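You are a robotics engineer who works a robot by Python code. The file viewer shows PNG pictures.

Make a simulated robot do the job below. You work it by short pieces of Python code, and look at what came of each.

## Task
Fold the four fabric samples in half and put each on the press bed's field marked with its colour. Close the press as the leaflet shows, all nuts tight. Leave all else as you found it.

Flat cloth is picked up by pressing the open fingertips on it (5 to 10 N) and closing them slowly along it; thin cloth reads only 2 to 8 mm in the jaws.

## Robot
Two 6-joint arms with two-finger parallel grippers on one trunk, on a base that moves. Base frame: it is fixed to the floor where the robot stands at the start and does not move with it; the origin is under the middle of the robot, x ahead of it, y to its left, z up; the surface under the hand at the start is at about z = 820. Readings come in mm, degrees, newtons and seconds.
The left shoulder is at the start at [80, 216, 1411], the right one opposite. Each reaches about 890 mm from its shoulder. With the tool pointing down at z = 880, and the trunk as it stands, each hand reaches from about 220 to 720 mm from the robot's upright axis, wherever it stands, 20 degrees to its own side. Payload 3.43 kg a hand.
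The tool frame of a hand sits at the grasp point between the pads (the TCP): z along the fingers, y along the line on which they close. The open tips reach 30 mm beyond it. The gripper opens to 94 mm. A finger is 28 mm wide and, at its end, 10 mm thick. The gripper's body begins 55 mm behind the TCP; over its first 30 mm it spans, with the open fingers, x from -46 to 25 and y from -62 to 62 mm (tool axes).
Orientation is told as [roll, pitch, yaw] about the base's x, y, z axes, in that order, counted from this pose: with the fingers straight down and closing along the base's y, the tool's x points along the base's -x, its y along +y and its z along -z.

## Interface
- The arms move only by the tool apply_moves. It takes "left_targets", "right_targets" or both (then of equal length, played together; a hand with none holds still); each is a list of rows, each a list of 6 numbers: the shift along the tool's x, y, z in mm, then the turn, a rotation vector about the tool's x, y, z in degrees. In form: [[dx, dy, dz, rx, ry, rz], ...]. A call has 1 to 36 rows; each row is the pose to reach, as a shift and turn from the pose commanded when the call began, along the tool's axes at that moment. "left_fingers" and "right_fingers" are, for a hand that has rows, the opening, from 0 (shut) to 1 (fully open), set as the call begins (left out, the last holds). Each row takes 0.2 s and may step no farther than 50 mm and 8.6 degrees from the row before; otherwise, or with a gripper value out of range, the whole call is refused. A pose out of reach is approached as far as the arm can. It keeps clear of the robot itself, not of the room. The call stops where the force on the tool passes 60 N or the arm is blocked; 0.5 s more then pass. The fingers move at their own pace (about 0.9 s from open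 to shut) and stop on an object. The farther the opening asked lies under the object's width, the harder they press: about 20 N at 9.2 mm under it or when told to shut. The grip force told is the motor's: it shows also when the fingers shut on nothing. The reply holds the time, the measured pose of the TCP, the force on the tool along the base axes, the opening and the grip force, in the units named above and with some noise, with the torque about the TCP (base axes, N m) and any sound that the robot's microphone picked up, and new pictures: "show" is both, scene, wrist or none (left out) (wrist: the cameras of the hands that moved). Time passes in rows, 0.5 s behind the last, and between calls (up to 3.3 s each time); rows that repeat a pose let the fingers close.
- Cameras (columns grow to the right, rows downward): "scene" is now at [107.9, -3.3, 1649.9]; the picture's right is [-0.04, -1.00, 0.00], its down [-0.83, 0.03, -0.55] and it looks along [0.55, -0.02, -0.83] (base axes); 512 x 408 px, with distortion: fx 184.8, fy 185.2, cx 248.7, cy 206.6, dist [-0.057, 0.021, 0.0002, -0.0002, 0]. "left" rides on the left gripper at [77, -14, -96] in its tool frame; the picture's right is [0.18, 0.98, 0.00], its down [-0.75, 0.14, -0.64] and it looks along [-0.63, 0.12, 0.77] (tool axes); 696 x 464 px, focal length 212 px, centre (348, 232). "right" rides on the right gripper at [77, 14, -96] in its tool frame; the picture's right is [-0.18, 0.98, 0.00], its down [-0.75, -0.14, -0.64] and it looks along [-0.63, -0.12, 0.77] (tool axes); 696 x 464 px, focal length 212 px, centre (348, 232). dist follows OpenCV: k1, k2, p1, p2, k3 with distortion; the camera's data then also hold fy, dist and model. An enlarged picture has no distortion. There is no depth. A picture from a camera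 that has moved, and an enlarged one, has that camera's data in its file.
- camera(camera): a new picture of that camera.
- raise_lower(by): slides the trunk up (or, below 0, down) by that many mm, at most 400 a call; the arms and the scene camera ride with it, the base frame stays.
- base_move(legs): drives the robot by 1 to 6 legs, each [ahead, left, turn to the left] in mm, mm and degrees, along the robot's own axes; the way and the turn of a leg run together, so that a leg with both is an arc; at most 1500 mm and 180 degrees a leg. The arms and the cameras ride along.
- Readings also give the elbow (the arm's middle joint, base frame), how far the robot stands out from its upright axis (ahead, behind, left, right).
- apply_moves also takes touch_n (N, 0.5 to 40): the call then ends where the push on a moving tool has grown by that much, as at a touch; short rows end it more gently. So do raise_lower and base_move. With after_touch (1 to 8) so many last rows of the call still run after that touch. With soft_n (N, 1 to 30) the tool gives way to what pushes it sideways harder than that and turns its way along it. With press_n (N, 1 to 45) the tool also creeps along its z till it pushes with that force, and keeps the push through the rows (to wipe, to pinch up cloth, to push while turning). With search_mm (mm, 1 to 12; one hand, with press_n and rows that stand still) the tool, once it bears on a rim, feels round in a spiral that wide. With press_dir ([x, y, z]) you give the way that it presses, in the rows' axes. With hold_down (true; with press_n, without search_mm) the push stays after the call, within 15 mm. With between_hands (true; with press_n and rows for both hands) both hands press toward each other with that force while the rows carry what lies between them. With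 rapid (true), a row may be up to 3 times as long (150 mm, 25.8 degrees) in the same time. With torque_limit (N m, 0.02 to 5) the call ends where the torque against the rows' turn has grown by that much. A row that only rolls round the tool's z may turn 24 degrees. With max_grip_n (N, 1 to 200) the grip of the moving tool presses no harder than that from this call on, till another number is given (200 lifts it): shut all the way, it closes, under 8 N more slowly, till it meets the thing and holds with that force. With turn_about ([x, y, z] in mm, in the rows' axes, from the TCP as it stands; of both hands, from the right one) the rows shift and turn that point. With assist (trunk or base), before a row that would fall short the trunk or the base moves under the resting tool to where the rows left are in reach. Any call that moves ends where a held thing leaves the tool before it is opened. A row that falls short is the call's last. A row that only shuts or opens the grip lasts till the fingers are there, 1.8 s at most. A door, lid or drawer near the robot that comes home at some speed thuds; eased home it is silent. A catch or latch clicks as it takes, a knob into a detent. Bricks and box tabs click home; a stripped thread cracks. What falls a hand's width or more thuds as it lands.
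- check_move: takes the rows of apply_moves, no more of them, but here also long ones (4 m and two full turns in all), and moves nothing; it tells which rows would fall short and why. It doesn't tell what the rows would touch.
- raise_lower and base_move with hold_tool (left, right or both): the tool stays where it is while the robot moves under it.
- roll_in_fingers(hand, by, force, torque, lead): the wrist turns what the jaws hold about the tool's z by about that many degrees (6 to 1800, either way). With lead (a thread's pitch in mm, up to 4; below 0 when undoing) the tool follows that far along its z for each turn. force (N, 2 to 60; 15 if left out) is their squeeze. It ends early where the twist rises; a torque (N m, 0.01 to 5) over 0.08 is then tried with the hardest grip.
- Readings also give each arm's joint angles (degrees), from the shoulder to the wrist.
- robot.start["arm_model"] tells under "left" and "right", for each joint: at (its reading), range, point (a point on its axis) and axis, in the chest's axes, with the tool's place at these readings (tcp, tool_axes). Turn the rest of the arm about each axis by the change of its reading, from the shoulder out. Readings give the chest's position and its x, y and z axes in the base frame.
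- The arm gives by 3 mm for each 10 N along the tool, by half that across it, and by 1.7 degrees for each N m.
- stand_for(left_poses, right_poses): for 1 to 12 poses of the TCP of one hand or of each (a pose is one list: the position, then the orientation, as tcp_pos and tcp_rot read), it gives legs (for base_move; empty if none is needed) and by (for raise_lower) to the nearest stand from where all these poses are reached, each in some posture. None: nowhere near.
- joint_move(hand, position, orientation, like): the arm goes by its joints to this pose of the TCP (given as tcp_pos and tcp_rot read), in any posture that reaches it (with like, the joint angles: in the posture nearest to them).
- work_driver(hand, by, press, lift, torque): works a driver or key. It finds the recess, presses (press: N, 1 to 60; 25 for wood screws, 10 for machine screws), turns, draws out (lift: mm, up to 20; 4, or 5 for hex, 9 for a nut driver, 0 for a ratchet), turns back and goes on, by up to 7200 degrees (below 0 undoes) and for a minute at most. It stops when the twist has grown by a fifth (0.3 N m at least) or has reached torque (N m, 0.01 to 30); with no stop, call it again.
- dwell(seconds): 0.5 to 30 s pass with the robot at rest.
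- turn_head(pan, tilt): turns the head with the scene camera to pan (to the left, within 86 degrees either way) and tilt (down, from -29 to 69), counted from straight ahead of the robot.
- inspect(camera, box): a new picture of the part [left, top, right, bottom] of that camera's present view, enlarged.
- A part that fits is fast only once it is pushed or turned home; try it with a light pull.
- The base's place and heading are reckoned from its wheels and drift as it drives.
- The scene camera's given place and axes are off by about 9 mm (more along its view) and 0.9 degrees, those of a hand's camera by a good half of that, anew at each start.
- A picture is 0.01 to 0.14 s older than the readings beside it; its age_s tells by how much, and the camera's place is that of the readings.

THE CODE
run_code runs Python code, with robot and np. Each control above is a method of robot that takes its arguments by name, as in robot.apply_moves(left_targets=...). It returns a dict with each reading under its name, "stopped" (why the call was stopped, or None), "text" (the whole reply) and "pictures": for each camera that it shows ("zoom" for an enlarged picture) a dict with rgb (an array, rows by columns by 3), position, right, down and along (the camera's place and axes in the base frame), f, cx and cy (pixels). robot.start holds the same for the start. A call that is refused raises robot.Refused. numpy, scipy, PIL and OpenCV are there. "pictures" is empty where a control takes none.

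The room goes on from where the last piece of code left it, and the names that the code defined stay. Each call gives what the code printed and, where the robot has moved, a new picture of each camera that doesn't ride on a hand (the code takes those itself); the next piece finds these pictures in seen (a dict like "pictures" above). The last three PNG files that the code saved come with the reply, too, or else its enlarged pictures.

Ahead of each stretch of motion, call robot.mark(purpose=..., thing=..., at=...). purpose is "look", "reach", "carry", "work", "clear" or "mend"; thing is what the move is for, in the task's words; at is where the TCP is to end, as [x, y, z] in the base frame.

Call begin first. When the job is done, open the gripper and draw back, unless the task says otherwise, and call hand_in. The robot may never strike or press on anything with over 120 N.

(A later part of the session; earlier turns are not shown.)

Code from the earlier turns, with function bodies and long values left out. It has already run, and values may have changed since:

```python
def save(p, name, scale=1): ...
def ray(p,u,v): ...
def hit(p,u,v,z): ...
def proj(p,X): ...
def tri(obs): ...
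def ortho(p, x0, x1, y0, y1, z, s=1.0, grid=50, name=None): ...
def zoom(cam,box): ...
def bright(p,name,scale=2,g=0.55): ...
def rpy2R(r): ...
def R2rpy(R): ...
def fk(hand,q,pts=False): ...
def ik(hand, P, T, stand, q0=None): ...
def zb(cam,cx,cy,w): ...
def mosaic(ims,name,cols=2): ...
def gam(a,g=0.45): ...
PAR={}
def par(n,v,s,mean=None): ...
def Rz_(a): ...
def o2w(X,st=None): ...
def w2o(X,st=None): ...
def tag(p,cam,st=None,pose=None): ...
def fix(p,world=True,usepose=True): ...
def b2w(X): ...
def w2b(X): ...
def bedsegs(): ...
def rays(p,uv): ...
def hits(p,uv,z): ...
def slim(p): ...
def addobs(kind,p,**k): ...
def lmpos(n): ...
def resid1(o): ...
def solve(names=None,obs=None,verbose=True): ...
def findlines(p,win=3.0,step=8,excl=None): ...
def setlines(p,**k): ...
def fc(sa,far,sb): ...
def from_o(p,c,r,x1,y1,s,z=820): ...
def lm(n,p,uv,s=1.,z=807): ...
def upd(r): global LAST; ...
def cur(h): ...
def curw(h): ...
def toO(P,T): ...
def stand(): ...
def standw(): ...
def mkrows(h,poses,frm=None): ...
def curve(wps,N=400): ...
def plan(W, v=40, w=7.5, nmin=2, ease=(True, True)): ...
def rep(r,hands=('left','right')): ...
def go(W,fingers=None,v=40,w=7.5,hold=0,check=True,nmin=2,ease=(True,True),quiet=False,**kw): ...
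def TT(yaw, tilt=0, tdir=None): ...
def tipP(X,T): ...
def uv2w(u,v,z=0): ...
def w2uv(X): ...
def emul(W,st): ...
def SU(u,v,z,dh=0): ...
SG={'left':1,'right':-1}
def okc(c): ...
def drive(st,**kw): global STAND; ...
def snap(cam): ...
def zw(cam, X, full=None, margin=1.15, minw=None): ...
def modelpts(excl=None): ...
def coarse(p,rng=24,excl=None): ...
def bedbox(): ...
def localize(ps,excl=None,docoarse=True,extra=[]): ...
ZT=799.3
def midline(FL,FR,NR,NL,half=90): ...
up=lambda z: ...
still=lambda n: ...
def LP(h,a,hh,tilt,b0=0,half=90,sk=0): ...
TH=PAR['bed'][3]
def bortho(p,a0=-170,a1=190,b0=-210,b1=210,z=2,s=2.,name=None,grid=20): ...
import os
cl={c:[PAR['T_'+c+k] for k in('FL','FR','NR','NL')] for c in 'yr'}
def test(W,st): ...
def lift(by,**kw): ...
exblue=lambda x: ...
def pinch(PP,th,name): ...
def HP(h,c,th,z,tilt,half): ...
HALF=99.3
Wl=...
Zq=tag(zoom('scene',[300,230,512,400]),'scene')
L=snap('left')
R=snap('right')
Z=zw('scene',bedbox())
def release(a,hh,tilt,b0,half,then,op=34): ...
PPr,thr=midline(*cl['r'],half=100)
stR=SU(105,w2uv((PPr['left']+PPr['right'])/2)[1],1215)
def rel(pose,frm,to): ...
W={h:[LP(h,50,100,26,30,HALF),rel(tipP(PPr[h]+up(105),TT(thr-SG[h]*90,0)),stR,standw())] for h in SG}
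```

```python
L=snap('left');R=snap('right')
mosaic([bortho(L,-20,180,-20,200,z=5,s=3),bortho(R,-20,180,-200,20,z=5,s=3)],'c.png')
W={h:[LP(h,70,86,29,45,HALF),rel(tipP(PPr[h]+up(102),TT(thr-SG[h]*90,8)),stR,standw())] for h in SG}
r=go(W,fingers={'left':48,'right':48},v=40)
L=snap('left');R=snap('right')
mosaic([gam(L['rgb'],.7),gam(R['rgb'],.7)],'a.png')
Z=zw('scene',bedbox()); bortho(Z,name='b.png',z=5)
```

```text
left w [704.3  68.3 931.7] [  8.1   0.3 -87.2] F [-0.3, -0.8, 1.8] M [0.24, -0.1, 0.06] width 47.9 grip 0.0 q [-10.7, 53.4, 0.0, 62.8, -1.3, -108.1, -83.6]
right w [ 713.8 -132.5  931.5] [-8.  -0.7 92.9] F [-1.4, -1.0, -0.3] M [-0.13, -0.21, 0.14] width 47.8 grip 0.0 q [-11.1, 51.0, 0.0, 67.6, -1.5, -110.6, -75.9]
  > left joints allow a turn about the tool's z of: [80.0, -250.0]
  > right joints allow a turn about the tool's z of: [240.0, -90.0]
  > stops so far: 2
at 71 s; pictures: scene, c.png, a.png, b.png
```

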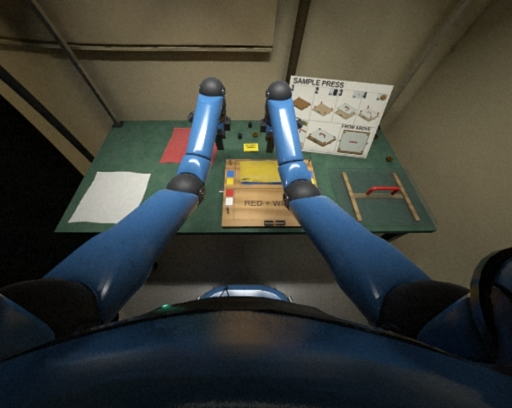

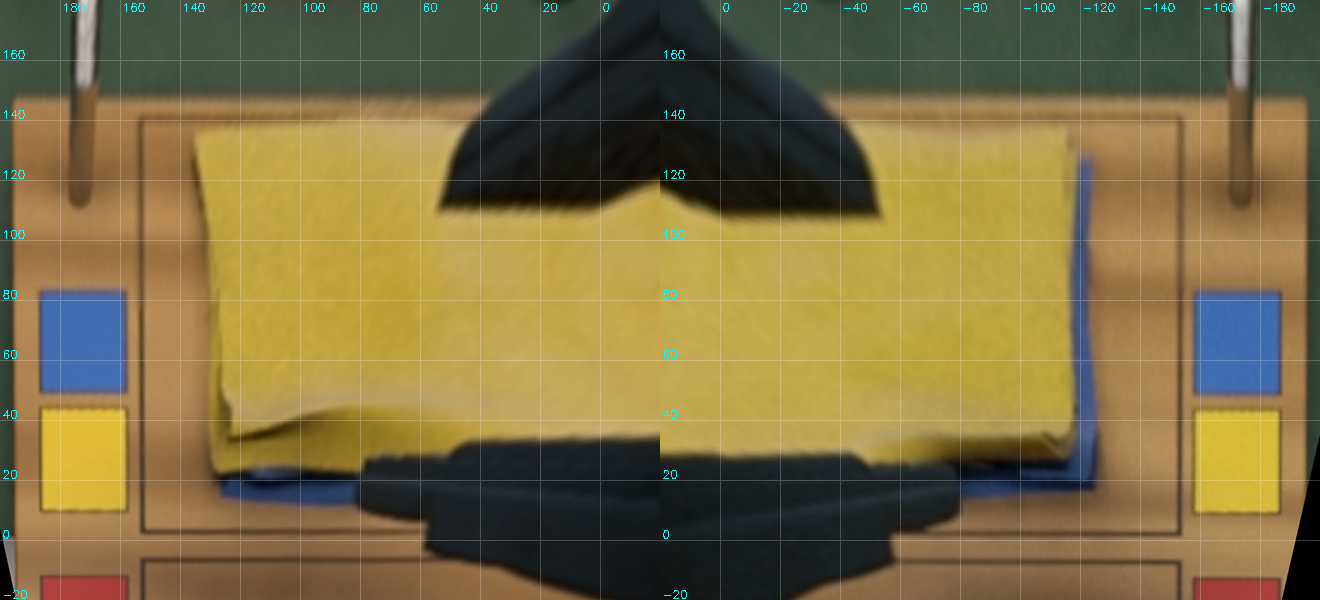

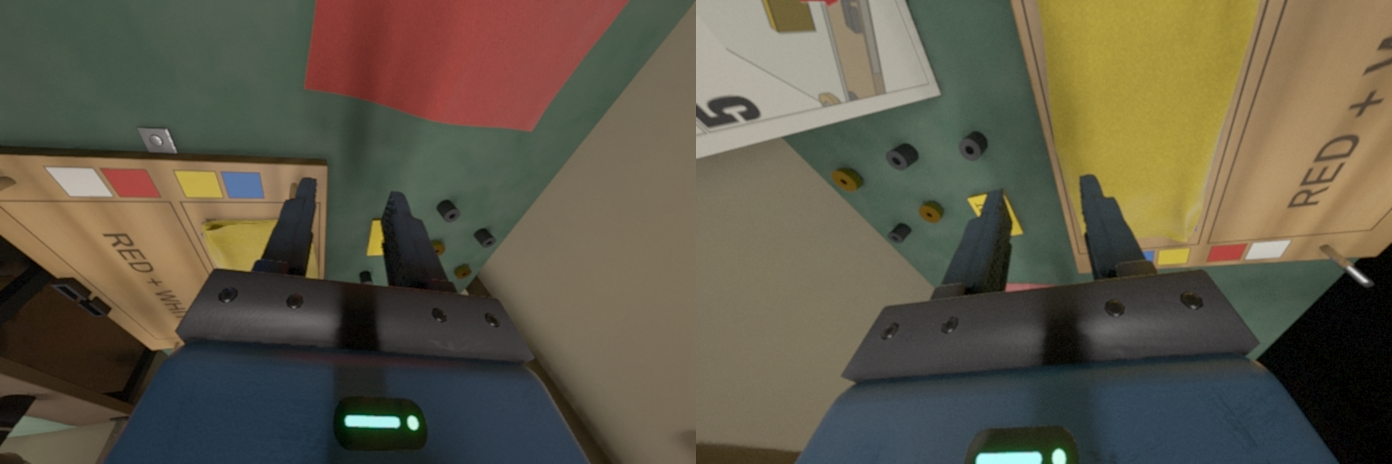

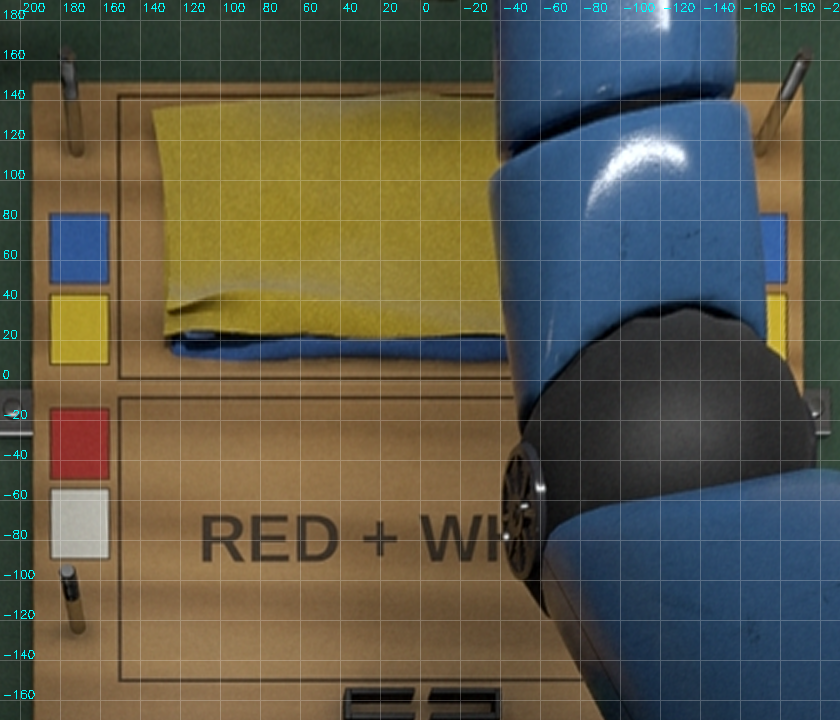

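```python
partsbox=[[760,40,800],[1010,40,800],[1010,-170,800],[760,-170,800]]
Rp=zw('right',partsbox,R); Lp=zw('left',partsbox,L); Sp=zw('scene',partsbox); Rp0,Lp0=R,L
r=drive(stR)
S=snap('scene'); Zs=zw('scene',bedbox(),S)
localize([Zs],excl=exblue)
r=go({h:[tipP(PPr[h]+up(50),TT(thr-SG[h]*90,0))] for h in SG},v=30)
L=snap('left');R=snap('right')
mosaic([ortho(fix(p),620,960,60,420,ZT+1.5,1.9) for p in (L,R)],'b.png')
```

```text
left w [779.1 349.2 931.7] [  7.8   0.6 -86.3] F [-0.2, 0.3, 1.9] M [0.08, -0.15, 0.23] width 47.9 grip 0.0 q [-10.9, 53.7, 0.0, 62.1, -1.6, -108.1, -83.6]
right w [791.3 149.4 931.7] [-8.1 -0.7 93.9] F [-2.4, -0.6, 0.8] M [-0.06, -0.21, 0.01] width 47.8 grip 0.1 q [-11.1, 50.9, 0.0, 67.7, -1.5, -110.6, -75.9]
  > stops so far: 2
stand [  85.2  157.5    7.5 1215. ] uv [104.4 145.5   0. ] out [760.0, 390.0, 350.0, 340.0] [80.1, 156.9, 7.3]
coarse (np.float64(31.230750892983057), np.int64(1), np.int64(0), np.float64(0.0))
lines [66] stand [3.61, 4.76, 0.28] rms [0.22]
left w [783.2 345.9 879.5] [  0.2   0.1 -86.9] F [0.1, 0.0, 0.1] M [0.09, -0.11, 0.05] width 47.9 grip 0.0 q [-10.7, 59.0, 0.0, 41.9, -0.1, -100.8, -83.7]
right w [794.4 145.3 880.1] [ 0.  -0.1 93.2] F [-0.5, 0.8, 0.4] M [-0.13, -0.05, -0.08] width 47.8 grip 0.0 q [-10.0, 54.6, 0.0, 50.9, 0.1, -105.5, -75.7]
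  > left joints allow a turn about the tool's z of: [80.0, -250.0]
  > right joints allow a turn about the tool's z of: [240.0, -90.0]
  > stops so far: 2
at 74 s; pictures: scene, b.png
```

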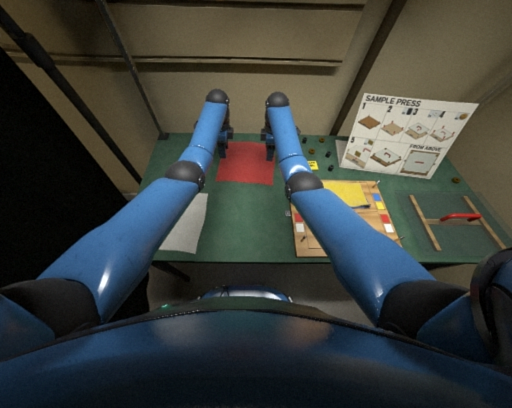

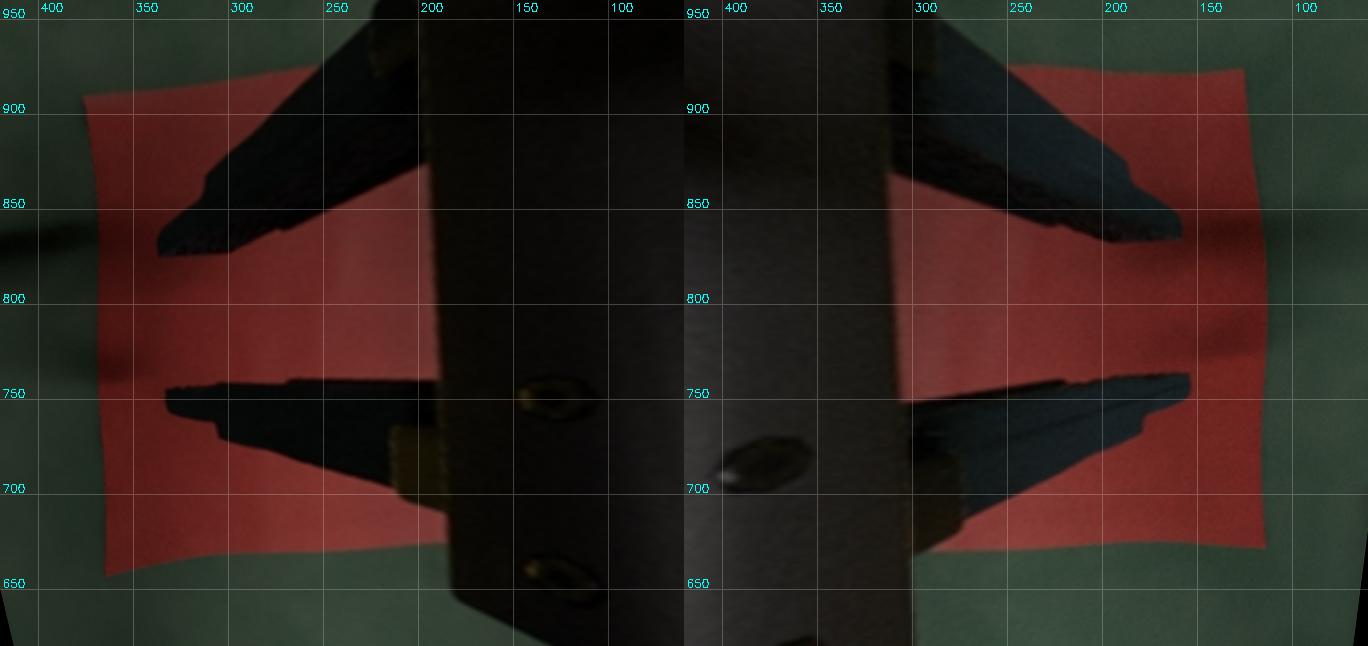

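```python
PP,th=midline([909.5,375.8],[923.7,125.3],[671.6,113.7],[656.8,364.2],half=101)
for h in PP: PP[h]+=[1.0,-3,0]
r=pinch(PP,th,'red')
L=snap('left');R=snap('right')
mosaic([gam(L['rgb'],.6),gam(R['rgb'],.6)],'a.png')
cc=(PP['left']+PP['right'])/2
Z=zw('scene',[cc+[130,130,0],cc+[-130,130,0],cc+[130,-130,0],cc+[-130,-130,0]]); save(Z,'b.png',1.4)
Wl={h:[LP(h,10,150,32,0,100),LP(h,-4,105,32,0,100),LP(h,-121,12,34,0,100),LP(h,-150,70,34,0,100)] for h in SG}
for st in (SU(0,-95,1411),SU(0,-95,1340)): test(Wl,st)
```

```text
left w [785.9 341.7 831.7] [  0.    0.1 -86.4] F [2.9, 0.7, 5.8] M [0.13, 0.32, 0.08] width 48.3 grip 0.8 q [-11.0, 61.1, 0.0, 28.9, -0.1, -90.1, -82.8]
right w [798.1 141.3 830.8] [-0.1 -0.1 93.2] F [-1.1, -0.4, 6.1] M [-0.25, 0.06, -0.05] width 47.8 grip 0.1 q [-9.6, 54.3, 0.0, 42.6, 0.1, -96.9, -76.2]
  > left joints allow a turn about the tool's z of: [90.0, -250.0]
  > right joints allow a turn about the tool's z of: [240.0, -90.0]
  > stops so far: 2
left w [786.1 341.1 831.7] [  0.1   0.  -86.5] F [0.9, -2.5, 7.0] M [0.26, 0.04, 0.2] width 4.1 grip 5.3 q [-11.1, 61.1, 0.0, 29.0, 0.0, -90.1, -82.9]
right w [797.1 141.7 830.8] [-0.2  0.  93.4] F [-0.9, 2.3, 6.9] M [-0.09, 0.03, 0.03] width 8.5 grip 14.1 q [-9.7, 54.0, 0.0, 43.2, -0.1, -97.1, -76.3]
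  > left joints allow a turn about the tool's z of: [90.0, -250.0]
  > right joints allow a turn about the tool's z of: [240.0, -90.0]
  > stops so far: 2
every row is in reach
   left [-35.2  14.6   0.  100.1 -17.8 -87.8 -58.4] 0.0 [ 183.8  142.3 1069.9]
   left [-36.3  11.1   0.   96.6 -18.5 -81.4 -55.2] 0.0 [ 165.3  152.8 1062.7]
   left [-49.2  -4.4   0.   97.3 -26.5 -71.2 -37. ] 0.0 [  85.8  208.6 1047. ]
   left [-53.2  -7.    0.  110.4 -26.9 -82.3 -38.2] 0.0 [  75.4  221.5 1047. ]
   right [  2.8   3.    0.  115.3   1.5 -86.3 -92.5] 0.0 [ 135.4 -218.3 1051.3]
   right [  2.9  -1.4   0.  111.7   1.6 -78.4 -92.8] 0.0 [ 108.1 -217.  1048.1]
   right [  4.6 -22.2   0.  112.5   3.1 -56.5 -95.5] 0.0 [ -22.4 -207.4 1061.7]
   right [  5.3 -27.2   0.  126.1   3.3 -65.  -95.8] 0.0 [ -52.7 -203.3 1072.1]
every row is in reach
   left [-35.2  19.2   0.  107.3 -18.  -98.9 -62. ] 0.0 [ 205.6  127.  1010. ]
   left [-36.3  14.4   0.  105.4 -18.3 -92.9 -59.1] 0.0 [181.3 141.2 998.4]
   left [-49.2  -3.8   0.  109.5 -25.2 -82.7 -42.8] 0.0 [ 88.  206.1 976.1]
   left [-53.2  -4.3   0.  120.8 -26.7 -94.  -44.1] 0.0 [ 85.4 208.1 976. ]
   right [  2.8   8.5   0.  122.8   1.5 -99.3 -92.1] 0.0 [ 169.5 -220.   987.3]
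   right [  2.9   2.6   0.  120.8   1.5 -91.5 -92.4] 0.0 [ 133.2 -218.3  979.9]
   right [  4.6 -22.1   0.  125.2   2.7 -69.2 -94.8] 0.0 [ -22.3 -207.4  990.6]
   right [  5.3 -25.2   0.  137.8   3.  -78.7 -95. ] 0.0 [ -40.7 -204.4  996.6]
at 82 s; pictures: scene, a.png, b.png
```

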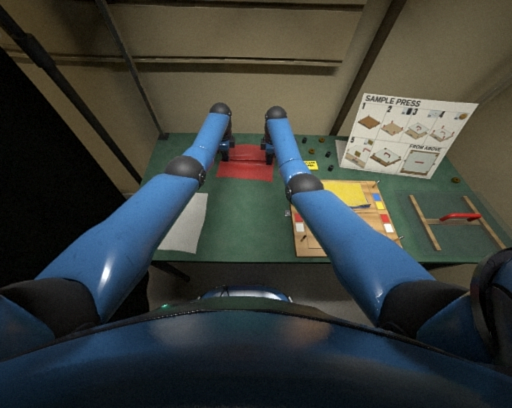

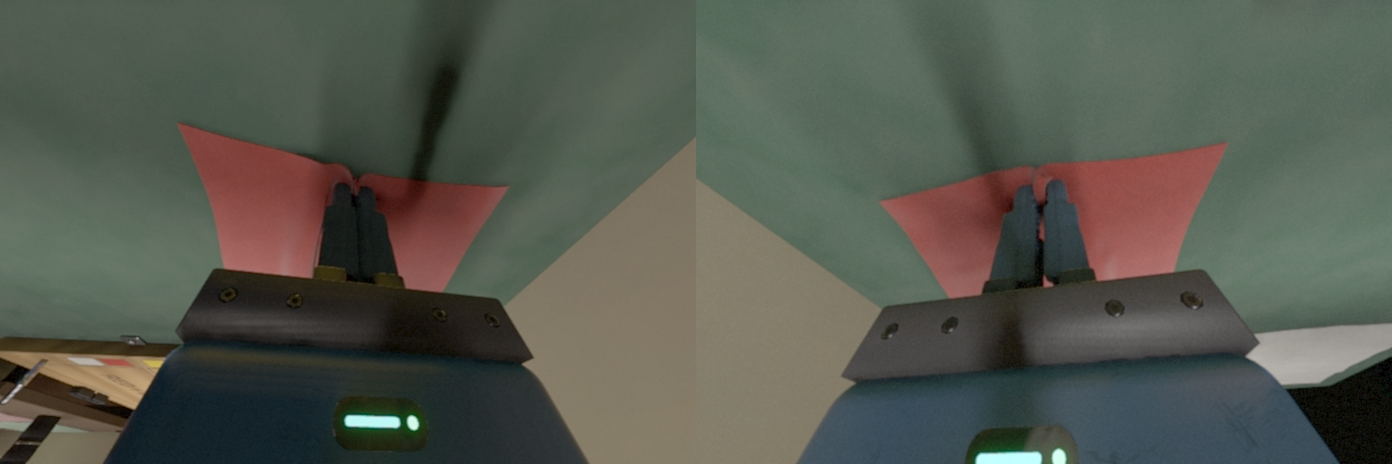

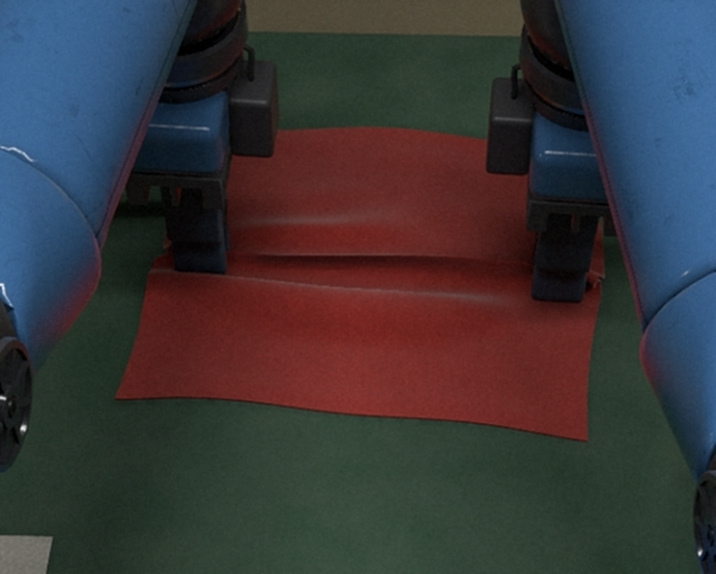

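```python
zl=zb('left',350,190,116); zr=zb('right',346,190,116)
mosaic([gam(zl['rgb'],.6),gam(zr['rgb'],.6)],'a.png')
Z=zw('scene',[cc+[40,130,0],cc+[-40,130,0],cc+[40,-130,0],cc+[-40,-130,0]]); bright(Z,'b.png',2,.7)
for h,p,uvs in (('left',L,[(177,123),(509,186)]),('right',R,[(879-696,202),(1227-696,142)])):
    P,T=curw(h); print(h,[ (T.T@(hit(fix(p),u,v,ZT+1.5)-P)) for u,v in uvs])
```

```text
left [array([  32.6, -103.2,   30.7]), array([ 30.5, 102.4,  31.1])]
right [array([  19.9, -108.5,   30.4]), array([ 19. , 107.9,  29.6])]
at 82 s; pictures: a.png, b.png
```

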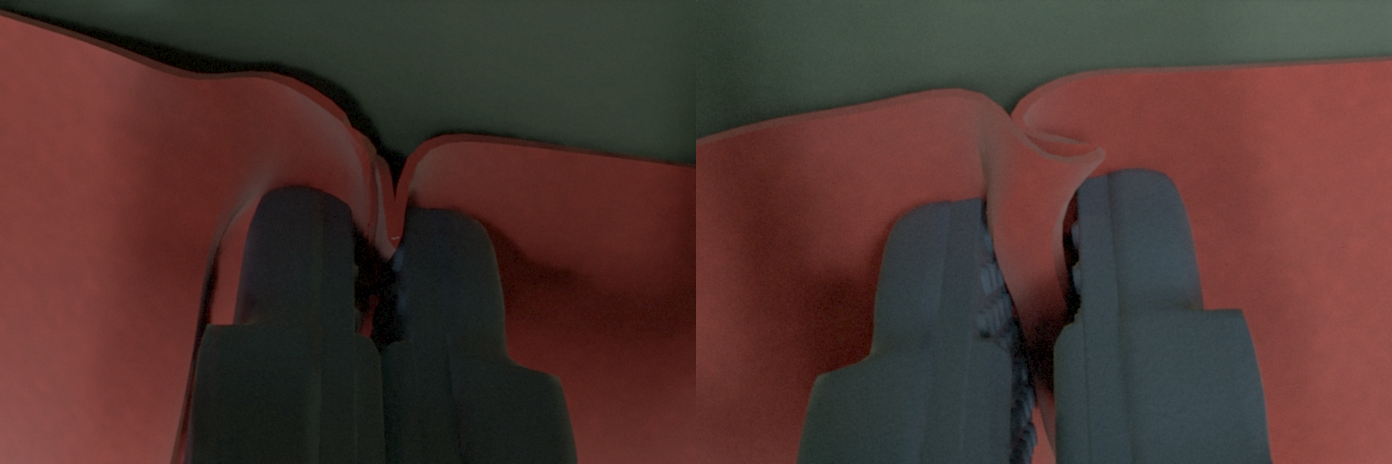

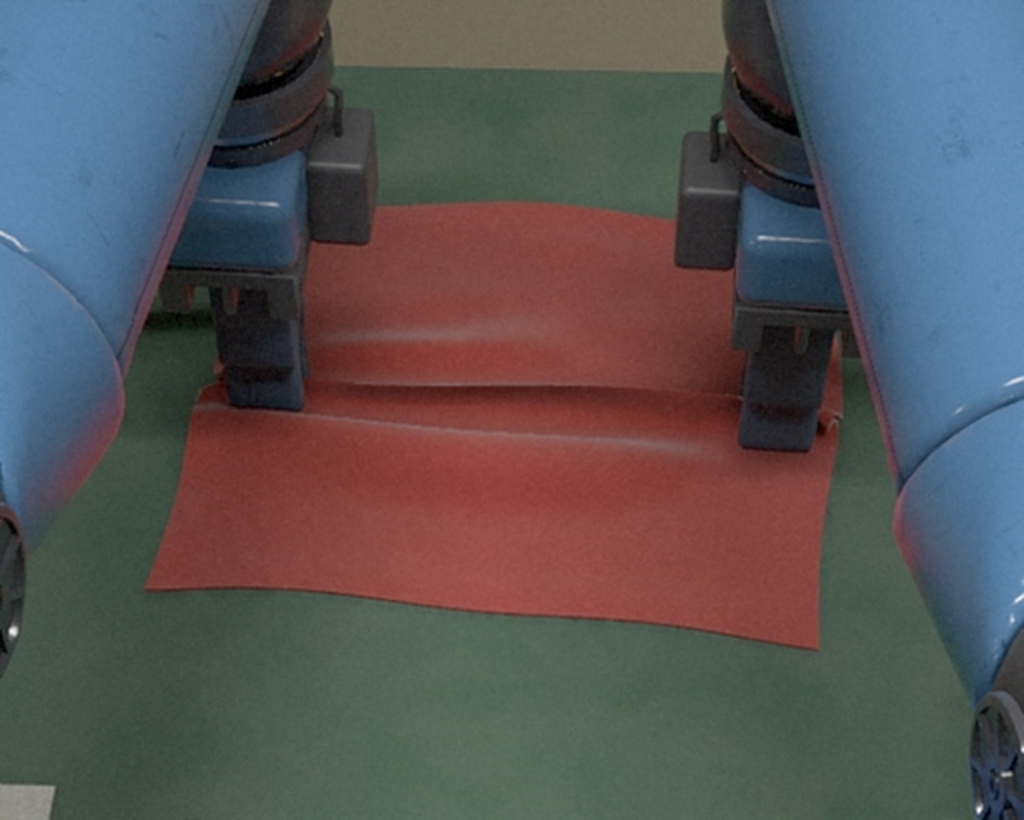

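```python
HALF=np.linalg.norm((curw('left')[0]-curw('right')[0])[:2])/2; print('half',HALF); HALF-=.4
robot.mark(purpose='work',thing='red fabric sample: lift so that it folds in half',at=list(map(float,w2o(PP['left']+up(160)))))
r=lift(130)
robot.mark(purpose='carry',thing='red fabric sample to the RED + WHITE field',at=list(map(float,w2o(LP('left',-120,12,34,0,100)[0]))))
W={h:[HP(h,cc+uv2w(-150,0),TH,200,32,HALF)] for h in SG}
r=go(W,v=32)
L=snap('left');R=snap('right')
mosaic([gam(L['rgb'],.6),gam(R['rgb'],.6)],'a.png')
c2=cc+uv2w(-150,0)
Z=zw('scene',[c2+[0,170,60],c2+[0,-170,60],c2+[0,170,230],c2+[0,-170,230]]); bright(Z,'b.png',1.6,.7)
```

```text
half 99.82781426035531
left w [786.5 341.3 957.2] [ -0.1   0.  -86.5] F [0.6, -1.6, 0.5] M [0.33, -0.11, 0.01] width 3.6 grip 5.0 q [-11.0, 61.0, 0.0, 28.7, 0.0, -89.8, -82.9]
right w [798.4 140.9 956. ] [ 0.   0.1 93.4] F [-1.0, 2.0, -0.2] M [-0.28, -0.19, -0.25] width 8.3 grip 13.9 q [-9.7, 53.9, 0.0, 42.7, -0.1, -96.6, -76.3]
  > stops so far: 2
chest [81.9, 156.0, 1344.7]
left w [ 612.9  319.8 1026.6] [ 31.9   0.  -82.7] F [0.9, 0.4, -1.2] M [0.03, -0.24, 0.16] width 3.6 grip 4.7 q [-19.1, 14.5, 0.0, 120.3, -10.2, -104.1, -76.3]
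right w [ 638.9  122.  1025.7] [-31.9  -0.3  97.1] F [-1.0, 1.2, 0.4] M [-0.22, 0.06, -0.09] width 8.3 grip 14.2 q [-16.8, 13.8, 0.0, 121.1, -9.0, -103.9, -77.3]
  > left joints allow a turn about the tool's z of: [90.0, -240.0]
  > right joints allow a turn about the tool's z of: [250.0, -90.0]
  > stops so far: 2
at 87 s; pictures: scene, a.png, b.png
```

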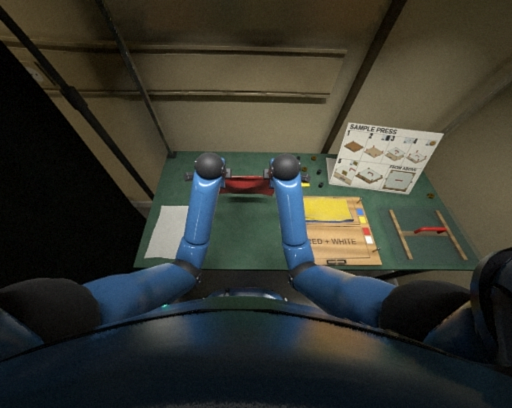

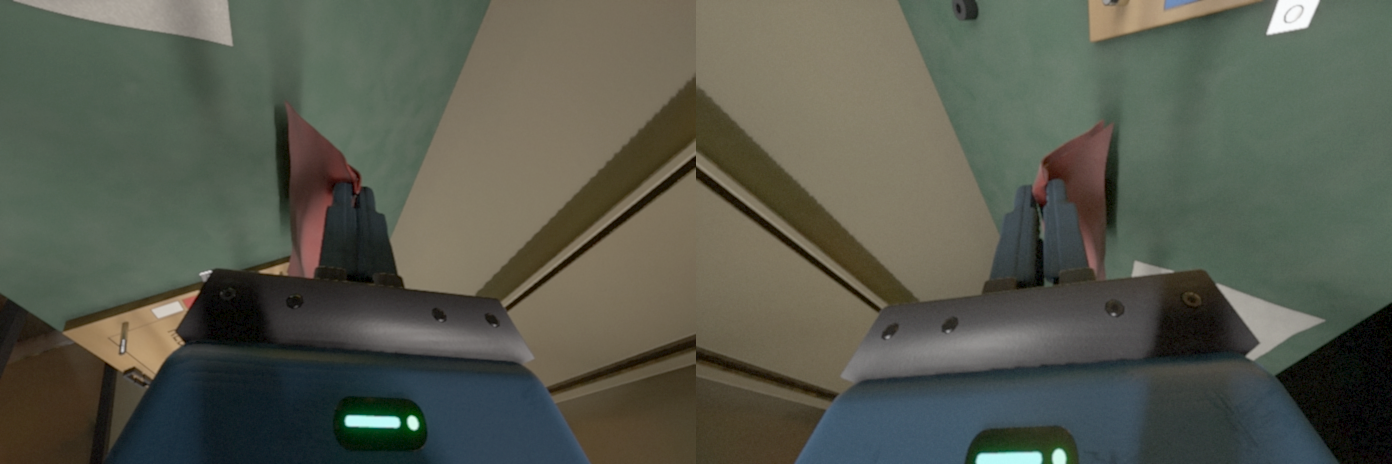

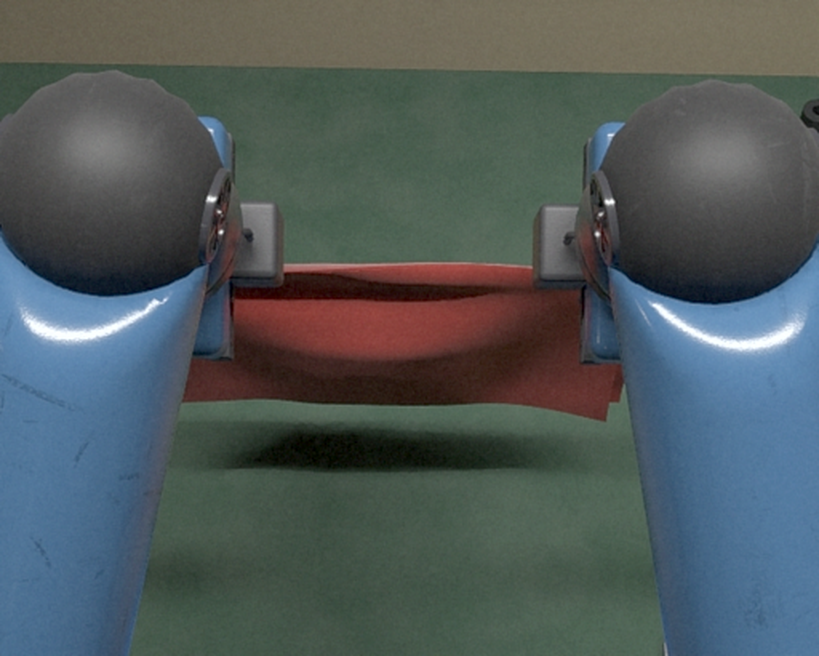

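```python
r=drive(SU(8,-75,1345))
S=snap('scene'); Zs=zw('scene',bedbox(),S); L=snap('left');R=snap('right')
localize([Zs,L,R],excl=exblue)
print([w2b(curw(h)[0]+30*curw(h)[1][:,2]) for h in SG])
Wl={h:[LP(h,0,150,32,0,100),LP(h,-6,105,32,0,100),LP(h,-121,12,34,0,100),LP(h,-150,70,34,0,100)] for h in SG}
print(emul(Wl,standw())['text'])
W={h:[LP(h,5,176,32,50,HALF),LP(h,-1,128,32,-2,HALF)] for h in SG}
r=go(W,v=30)
L=snap('left');R=snap('right')
mosaic([gam(L['rgb'],.7),gam(R['rgb'],.7)],'a.png')
Z=zw('scene',bedbox()); bortho(Z,name='b.png',z=0)
```

```text
left w [ 549.5   86.9 1025.3] [ 31.7   0.  -82.7] F [-0.6, -0.9, -0.3] M [0.2, -0.45, 0.1] width 3.6 grip 4.8 q [-19.0, 14.6, 0.0, 120.1, -10.2, -104.1, -76.3]
right w [ 574.7 -110.6 1025.3] [-32.2   0.   97. ] F [-1.6, 0.7, 0.3] M [-0.31, -0.19, 0.13] width 8.3 grip 14.4 q [-17.0, 13.6, 0.0, 121.3, -9.3, -103.6, -77.3]
  > stops so far: 2
stand [  20.2  -74.     7.4 1344.8] uv [ 10.7 -76.    0. ] out [580.0, 410.0, 350.0, 360.0] [16.3, -76.8, 6.9]
coarse (np.float64(48.70014450203892), np.int64(0), np.int64(-2), np.float64(0.0))
lines [129, 18, 30] stand [2.73, 5.75, 0.42] rms [0.15, 0.32, 0.24]
[array([ 24.1, 245.9, 180.1]), array([ 24.9,  46.7, 180.3])]
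every row is in reach
left w [542.  -64.7 973.2] [ 31.7   0.1 -82.6] F [0.8, -1.4, 2.0] M [0.22, 0.12, 0.31] width 3.6 grip 4.4 q [-39.3, 17.0, 0.0, 105.3, -19.6, -96.4, -57.5]
right w [ 566.7 -261.8  972.8] [-32.2  -0.1  97.1] F [-2.6, 1.5, 1.5] M [-0.4, -0.3, -0.03] width 8.3 grip 13.5 q [6.8, 3.0, 0.0, 124.0, 3.5, -94.9, -95.0]
  > left joints allow a turn about the tool's z of: [110.0, -230.0]
  > right joints allow a turn about the tool's z of: [260.0, -70.0]
  > stops so far: 2
at 92 s; pictures: scene, a.png, b.png
```

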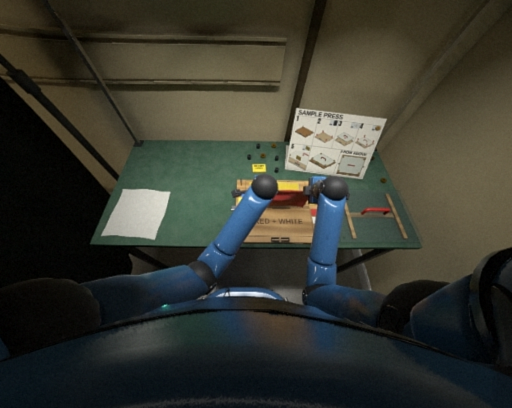

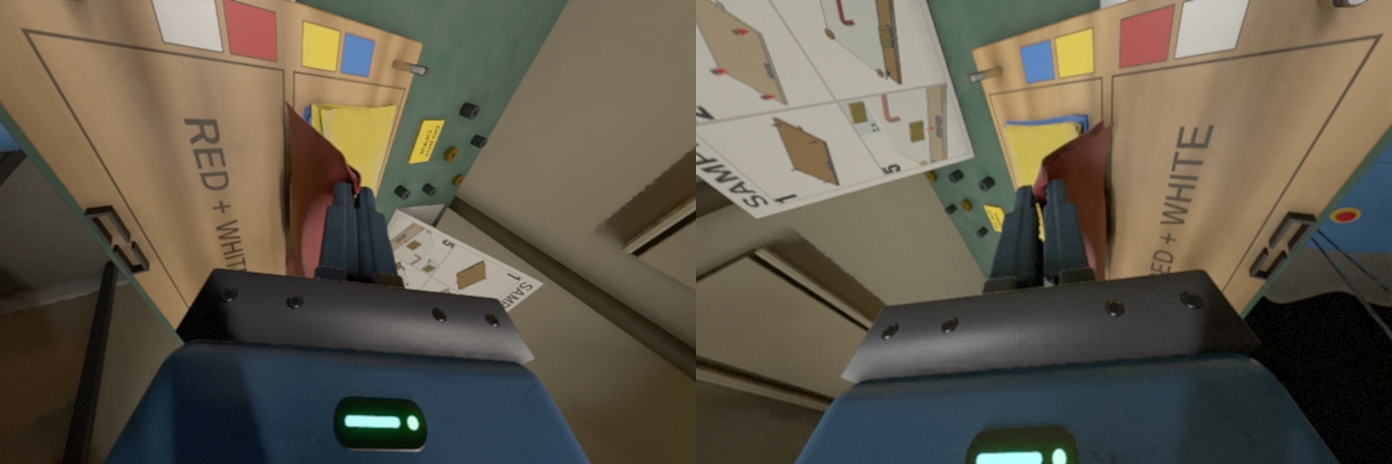

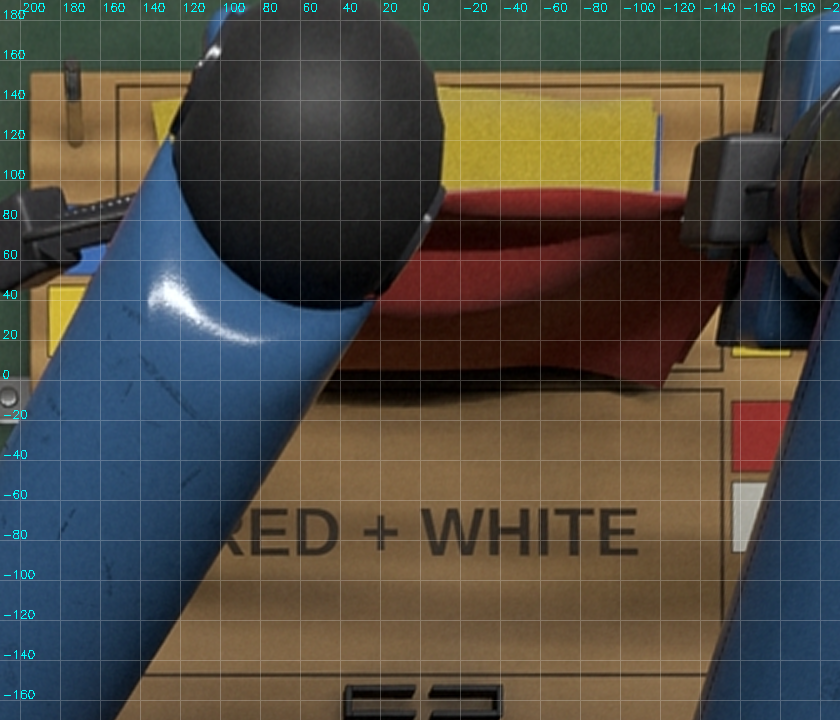

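```python
W={h:[LP(h,-4,107,32,-2,HALF),LP(h,-29,86,32,-2,HALF),LP(h,-76,46,33,-2,HALF),LP(h,-120,11,34,-2,HALF)] for h in SG}
r=go(W,v=16)
L=snap('left');R=snap('right')
mosaic([gam(L['rgb'],.7),gam(R['rgb'],.7)],'a.png')
Z=zw('scene',bedbox()); bortho(Z,name='b.png',z=3)
mosaic([bortho(L,-170,30,-20,200,z=3,s=3),bortho(R,-170,30,-200,20,z=3,s=3)],'c.png')
```

```text
left w [422.9 -77.1 854.7] [ 34.3   0.1 -83.1] F [-0.9, -1.7, 1.4] M [0.26, -0.3, 0.39] width 3.6 grip 4.6 q [-52.6, -2.6, 0.0, 107.0, -26.7, -82.5, -39.7]
right w [ 447.8 -274.9  856.3] [-33.8  -0.2  97.1] F [-0.7, 2.6, 2.0] M [-0.38, 0.17, 0.05] width 8.3 grip 13.7 q [10.2, -23.4, 0.0, 125.3, 6.1, -68.7, -100.3]
  > left joints allow a turn about the tool's z of: [130.0, -210.0]
  > right joints allow a turn about the tool's z of: [270.0, -70.0]
  > stops so far: 2
at 95 s; pictures: scene, a.png, b.png, c.png
```

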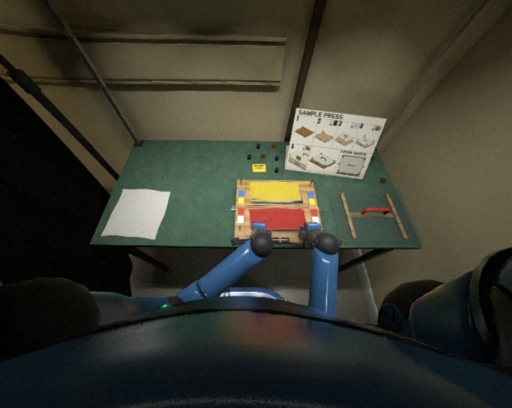

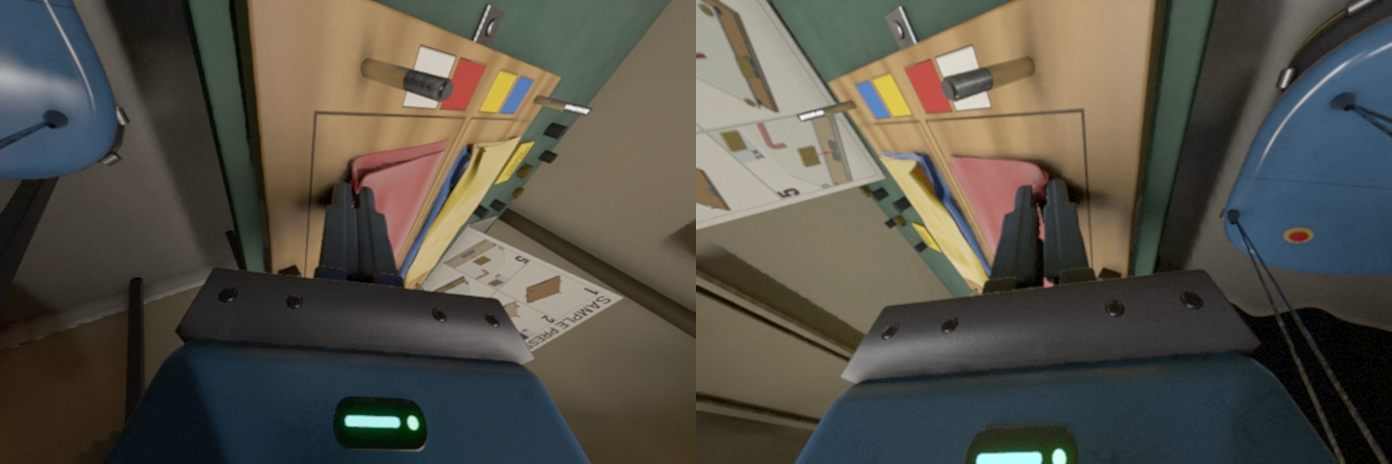

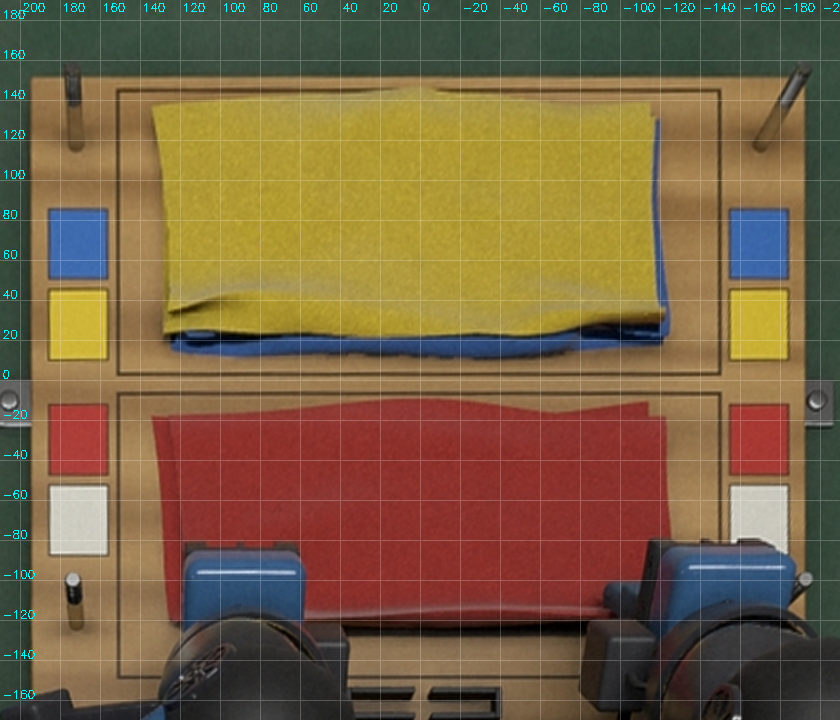

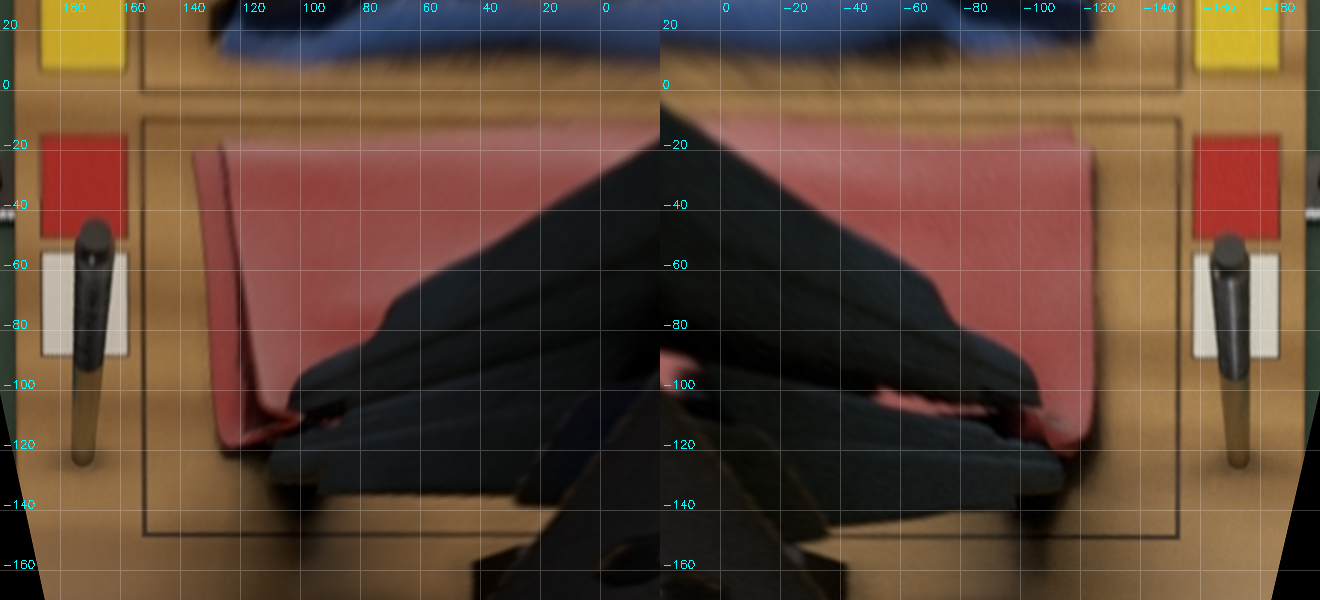

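```python
Lst=[L,R]
robot.mark(purpose='clear',thing='red fabric sample',at=list(map(float,w2o(LP('left',-150,70,34,-2,HALF)[0]))))
r=release(-120,11,34,-2,HALF,None)
PPw,thw=midline(PAR['T_wFL'],PAR['T_wFR'],[338.3,361],PAR['T_wNL'],half=100)
stW=SU(5,300,1345)
robot.mark(purpose='reach',thing='white fabric sample',at=list(map(float,w2o(PPw['left']+up(30)))))
W={h:[LP(h,-115,92,27,80,HALF),rel(tipP(PPw[h]+up(108),TT(thw-SG[h]*90,14)),stW,standw())] for h in SG}
r=go(W,fingers={'left':48,'right':48},v=42)
Z=zw('scene',bedbox()); bortho(Z,name='b.png',z=3)
L=snap('left');R=snap('right')
mosaic([gam(L['rgb'],.7),gam(R['rgb'],.7)],'a.png')
```

```text
left w [491.1 221.4 936.5] [ 14.    0.5 -85.8] F [1.3, -3.6, 1.0] M [0.57, 0.03, 0.22] width 48.5 grip 0.1 q [2.9, 8.8, 0.0, 114.5, 1.1, -109.3, -95.7]
right w [507.5  21.3 937.3] [-14.4  -0.9  94.5] F [-2.2, 0.3, 0.3] M [-0.18, -0.45, 0.04] width 48.5 grip 0.1 q [-34.1, 18.1, 0.0, 101.4, -8.3, -107.3, -56.0]
  > left joints allow a turn about the tool's z of: [70.0, -260.0]
  > right joints allow a turn about the tool's z of: [220.0, -110.0]
  > stops so far: 2
at 100 s; pictures: scene, b.png, a.png
```

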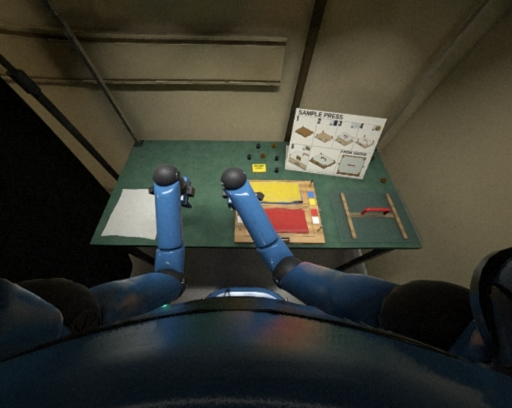

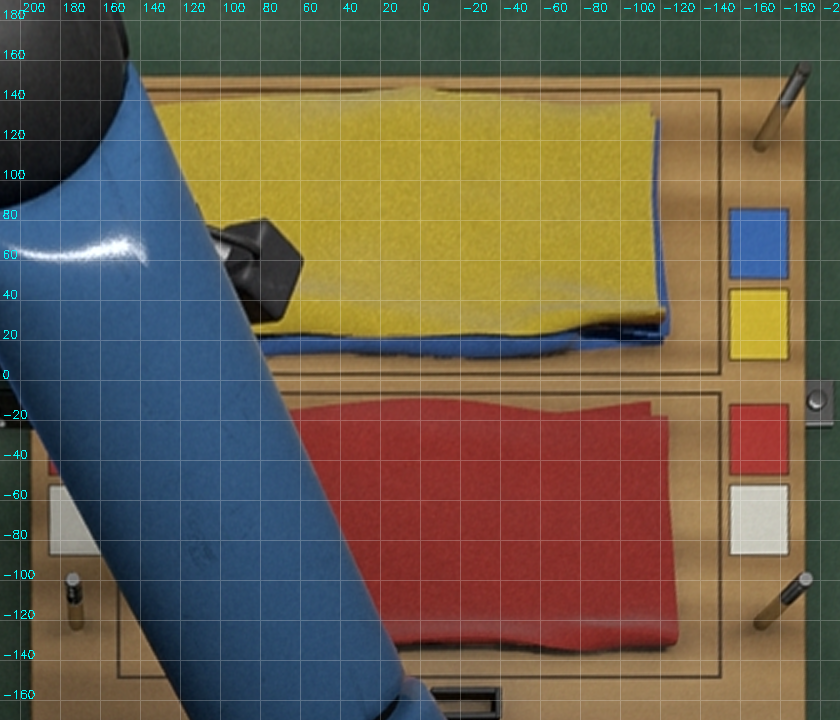

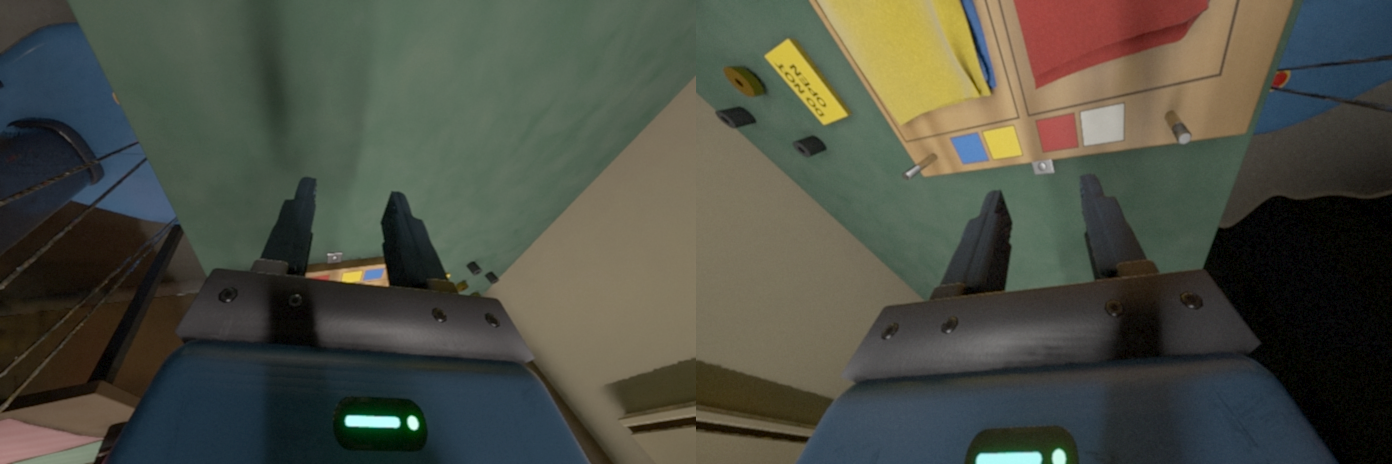

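```python
Lob1=L; Lob1z=tag(zoom('left',[0,150,260,464]),'left'); Rstud=R
r=drive(stW)
S=snap('scene'); Zs=zw('scene',bedbox(),S)
excl2=lambda x: abs(x[1])<140 and x[0]>-140
localize([Zs],excl=excl2)
Lob2=snap('left'); Lob2z=tag(zoom('left',[0,150,260,464]),'left')
r=go({h:[tipP(PPw[h]+up(48),TT(thw-SG[h]*90,0))] for h in SG},v=30)
L=snap('left');R=snap('right'); Lob3=L
mosaic([ortho(fix(p),290,630,310,670,ZT+1.5,1.9) for p in (L,R)],'b.png')
mosaic([gam(Lob1z['rgb'],.45),gam(Lob2z['rgb'],.45)],'a.png')
```

```text
left w [436.6 595.2 936. ] [ 14.1   0.4 -85.9] F [-0.8, 0.1, -0.7] M [0.14, -0.4, 0.0] width 48.5 grip 0.1 q [2.8, 8.8, 0.0, 114.5, 1.0, -109.2, -95.6]
right w [451.9 395.3 937.7] [-14.5  -0.8  94.3] F [-2.3, 0.6, 0.7] M [-0.3, -0.21, -0.15] width 48.5 grip 0.1 q [-34.2, 18.0, 0.0, 101.6, -8.4, -107.3, -56.0]
  > stops so far: 2
stand [ -36.6  299.6    7.4 1344.8] uv [  1.4 301.8   0. ] out [550.0, 410.0, 360.0, 350.0] [-40.6, 296.5, 6.8]
coarse (np.float64(50.17200583911484), np.int64(-5), np.int64(1), np.float64(0.0))
lines [127] stand [7.94, 4.51, 0.44] rms [0.15]
left w [447.8 593.3 878.2] [  0.    0.2 -85.9] F [-0.1, -1.6, 1.1] M [0.43, -0.01, 0.0] width 48.5 grip 0.0 q [2.2, 14.1, 0.0, 97.2, -0.2, -111.3, -95.6]
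right w [463.  393.5 877.8] [-0.1  0.1 94.2] F [-2.8, 1.1, 0.4] M [-0.36, -0.38, 0.15] width 48.5 grip 0.2 q [-30.5, 23.0, 0.0, 83.9, -0.1, -106.9, -56.4]
  > left joints allow a turn about the tool's z of: [70.0, -260.0]
  > right joints allow a turn about the tool's z of: [220.0, -110.0]
  > stops so far: 2
at 103 s; pictures: scene, b.png, a.png
```

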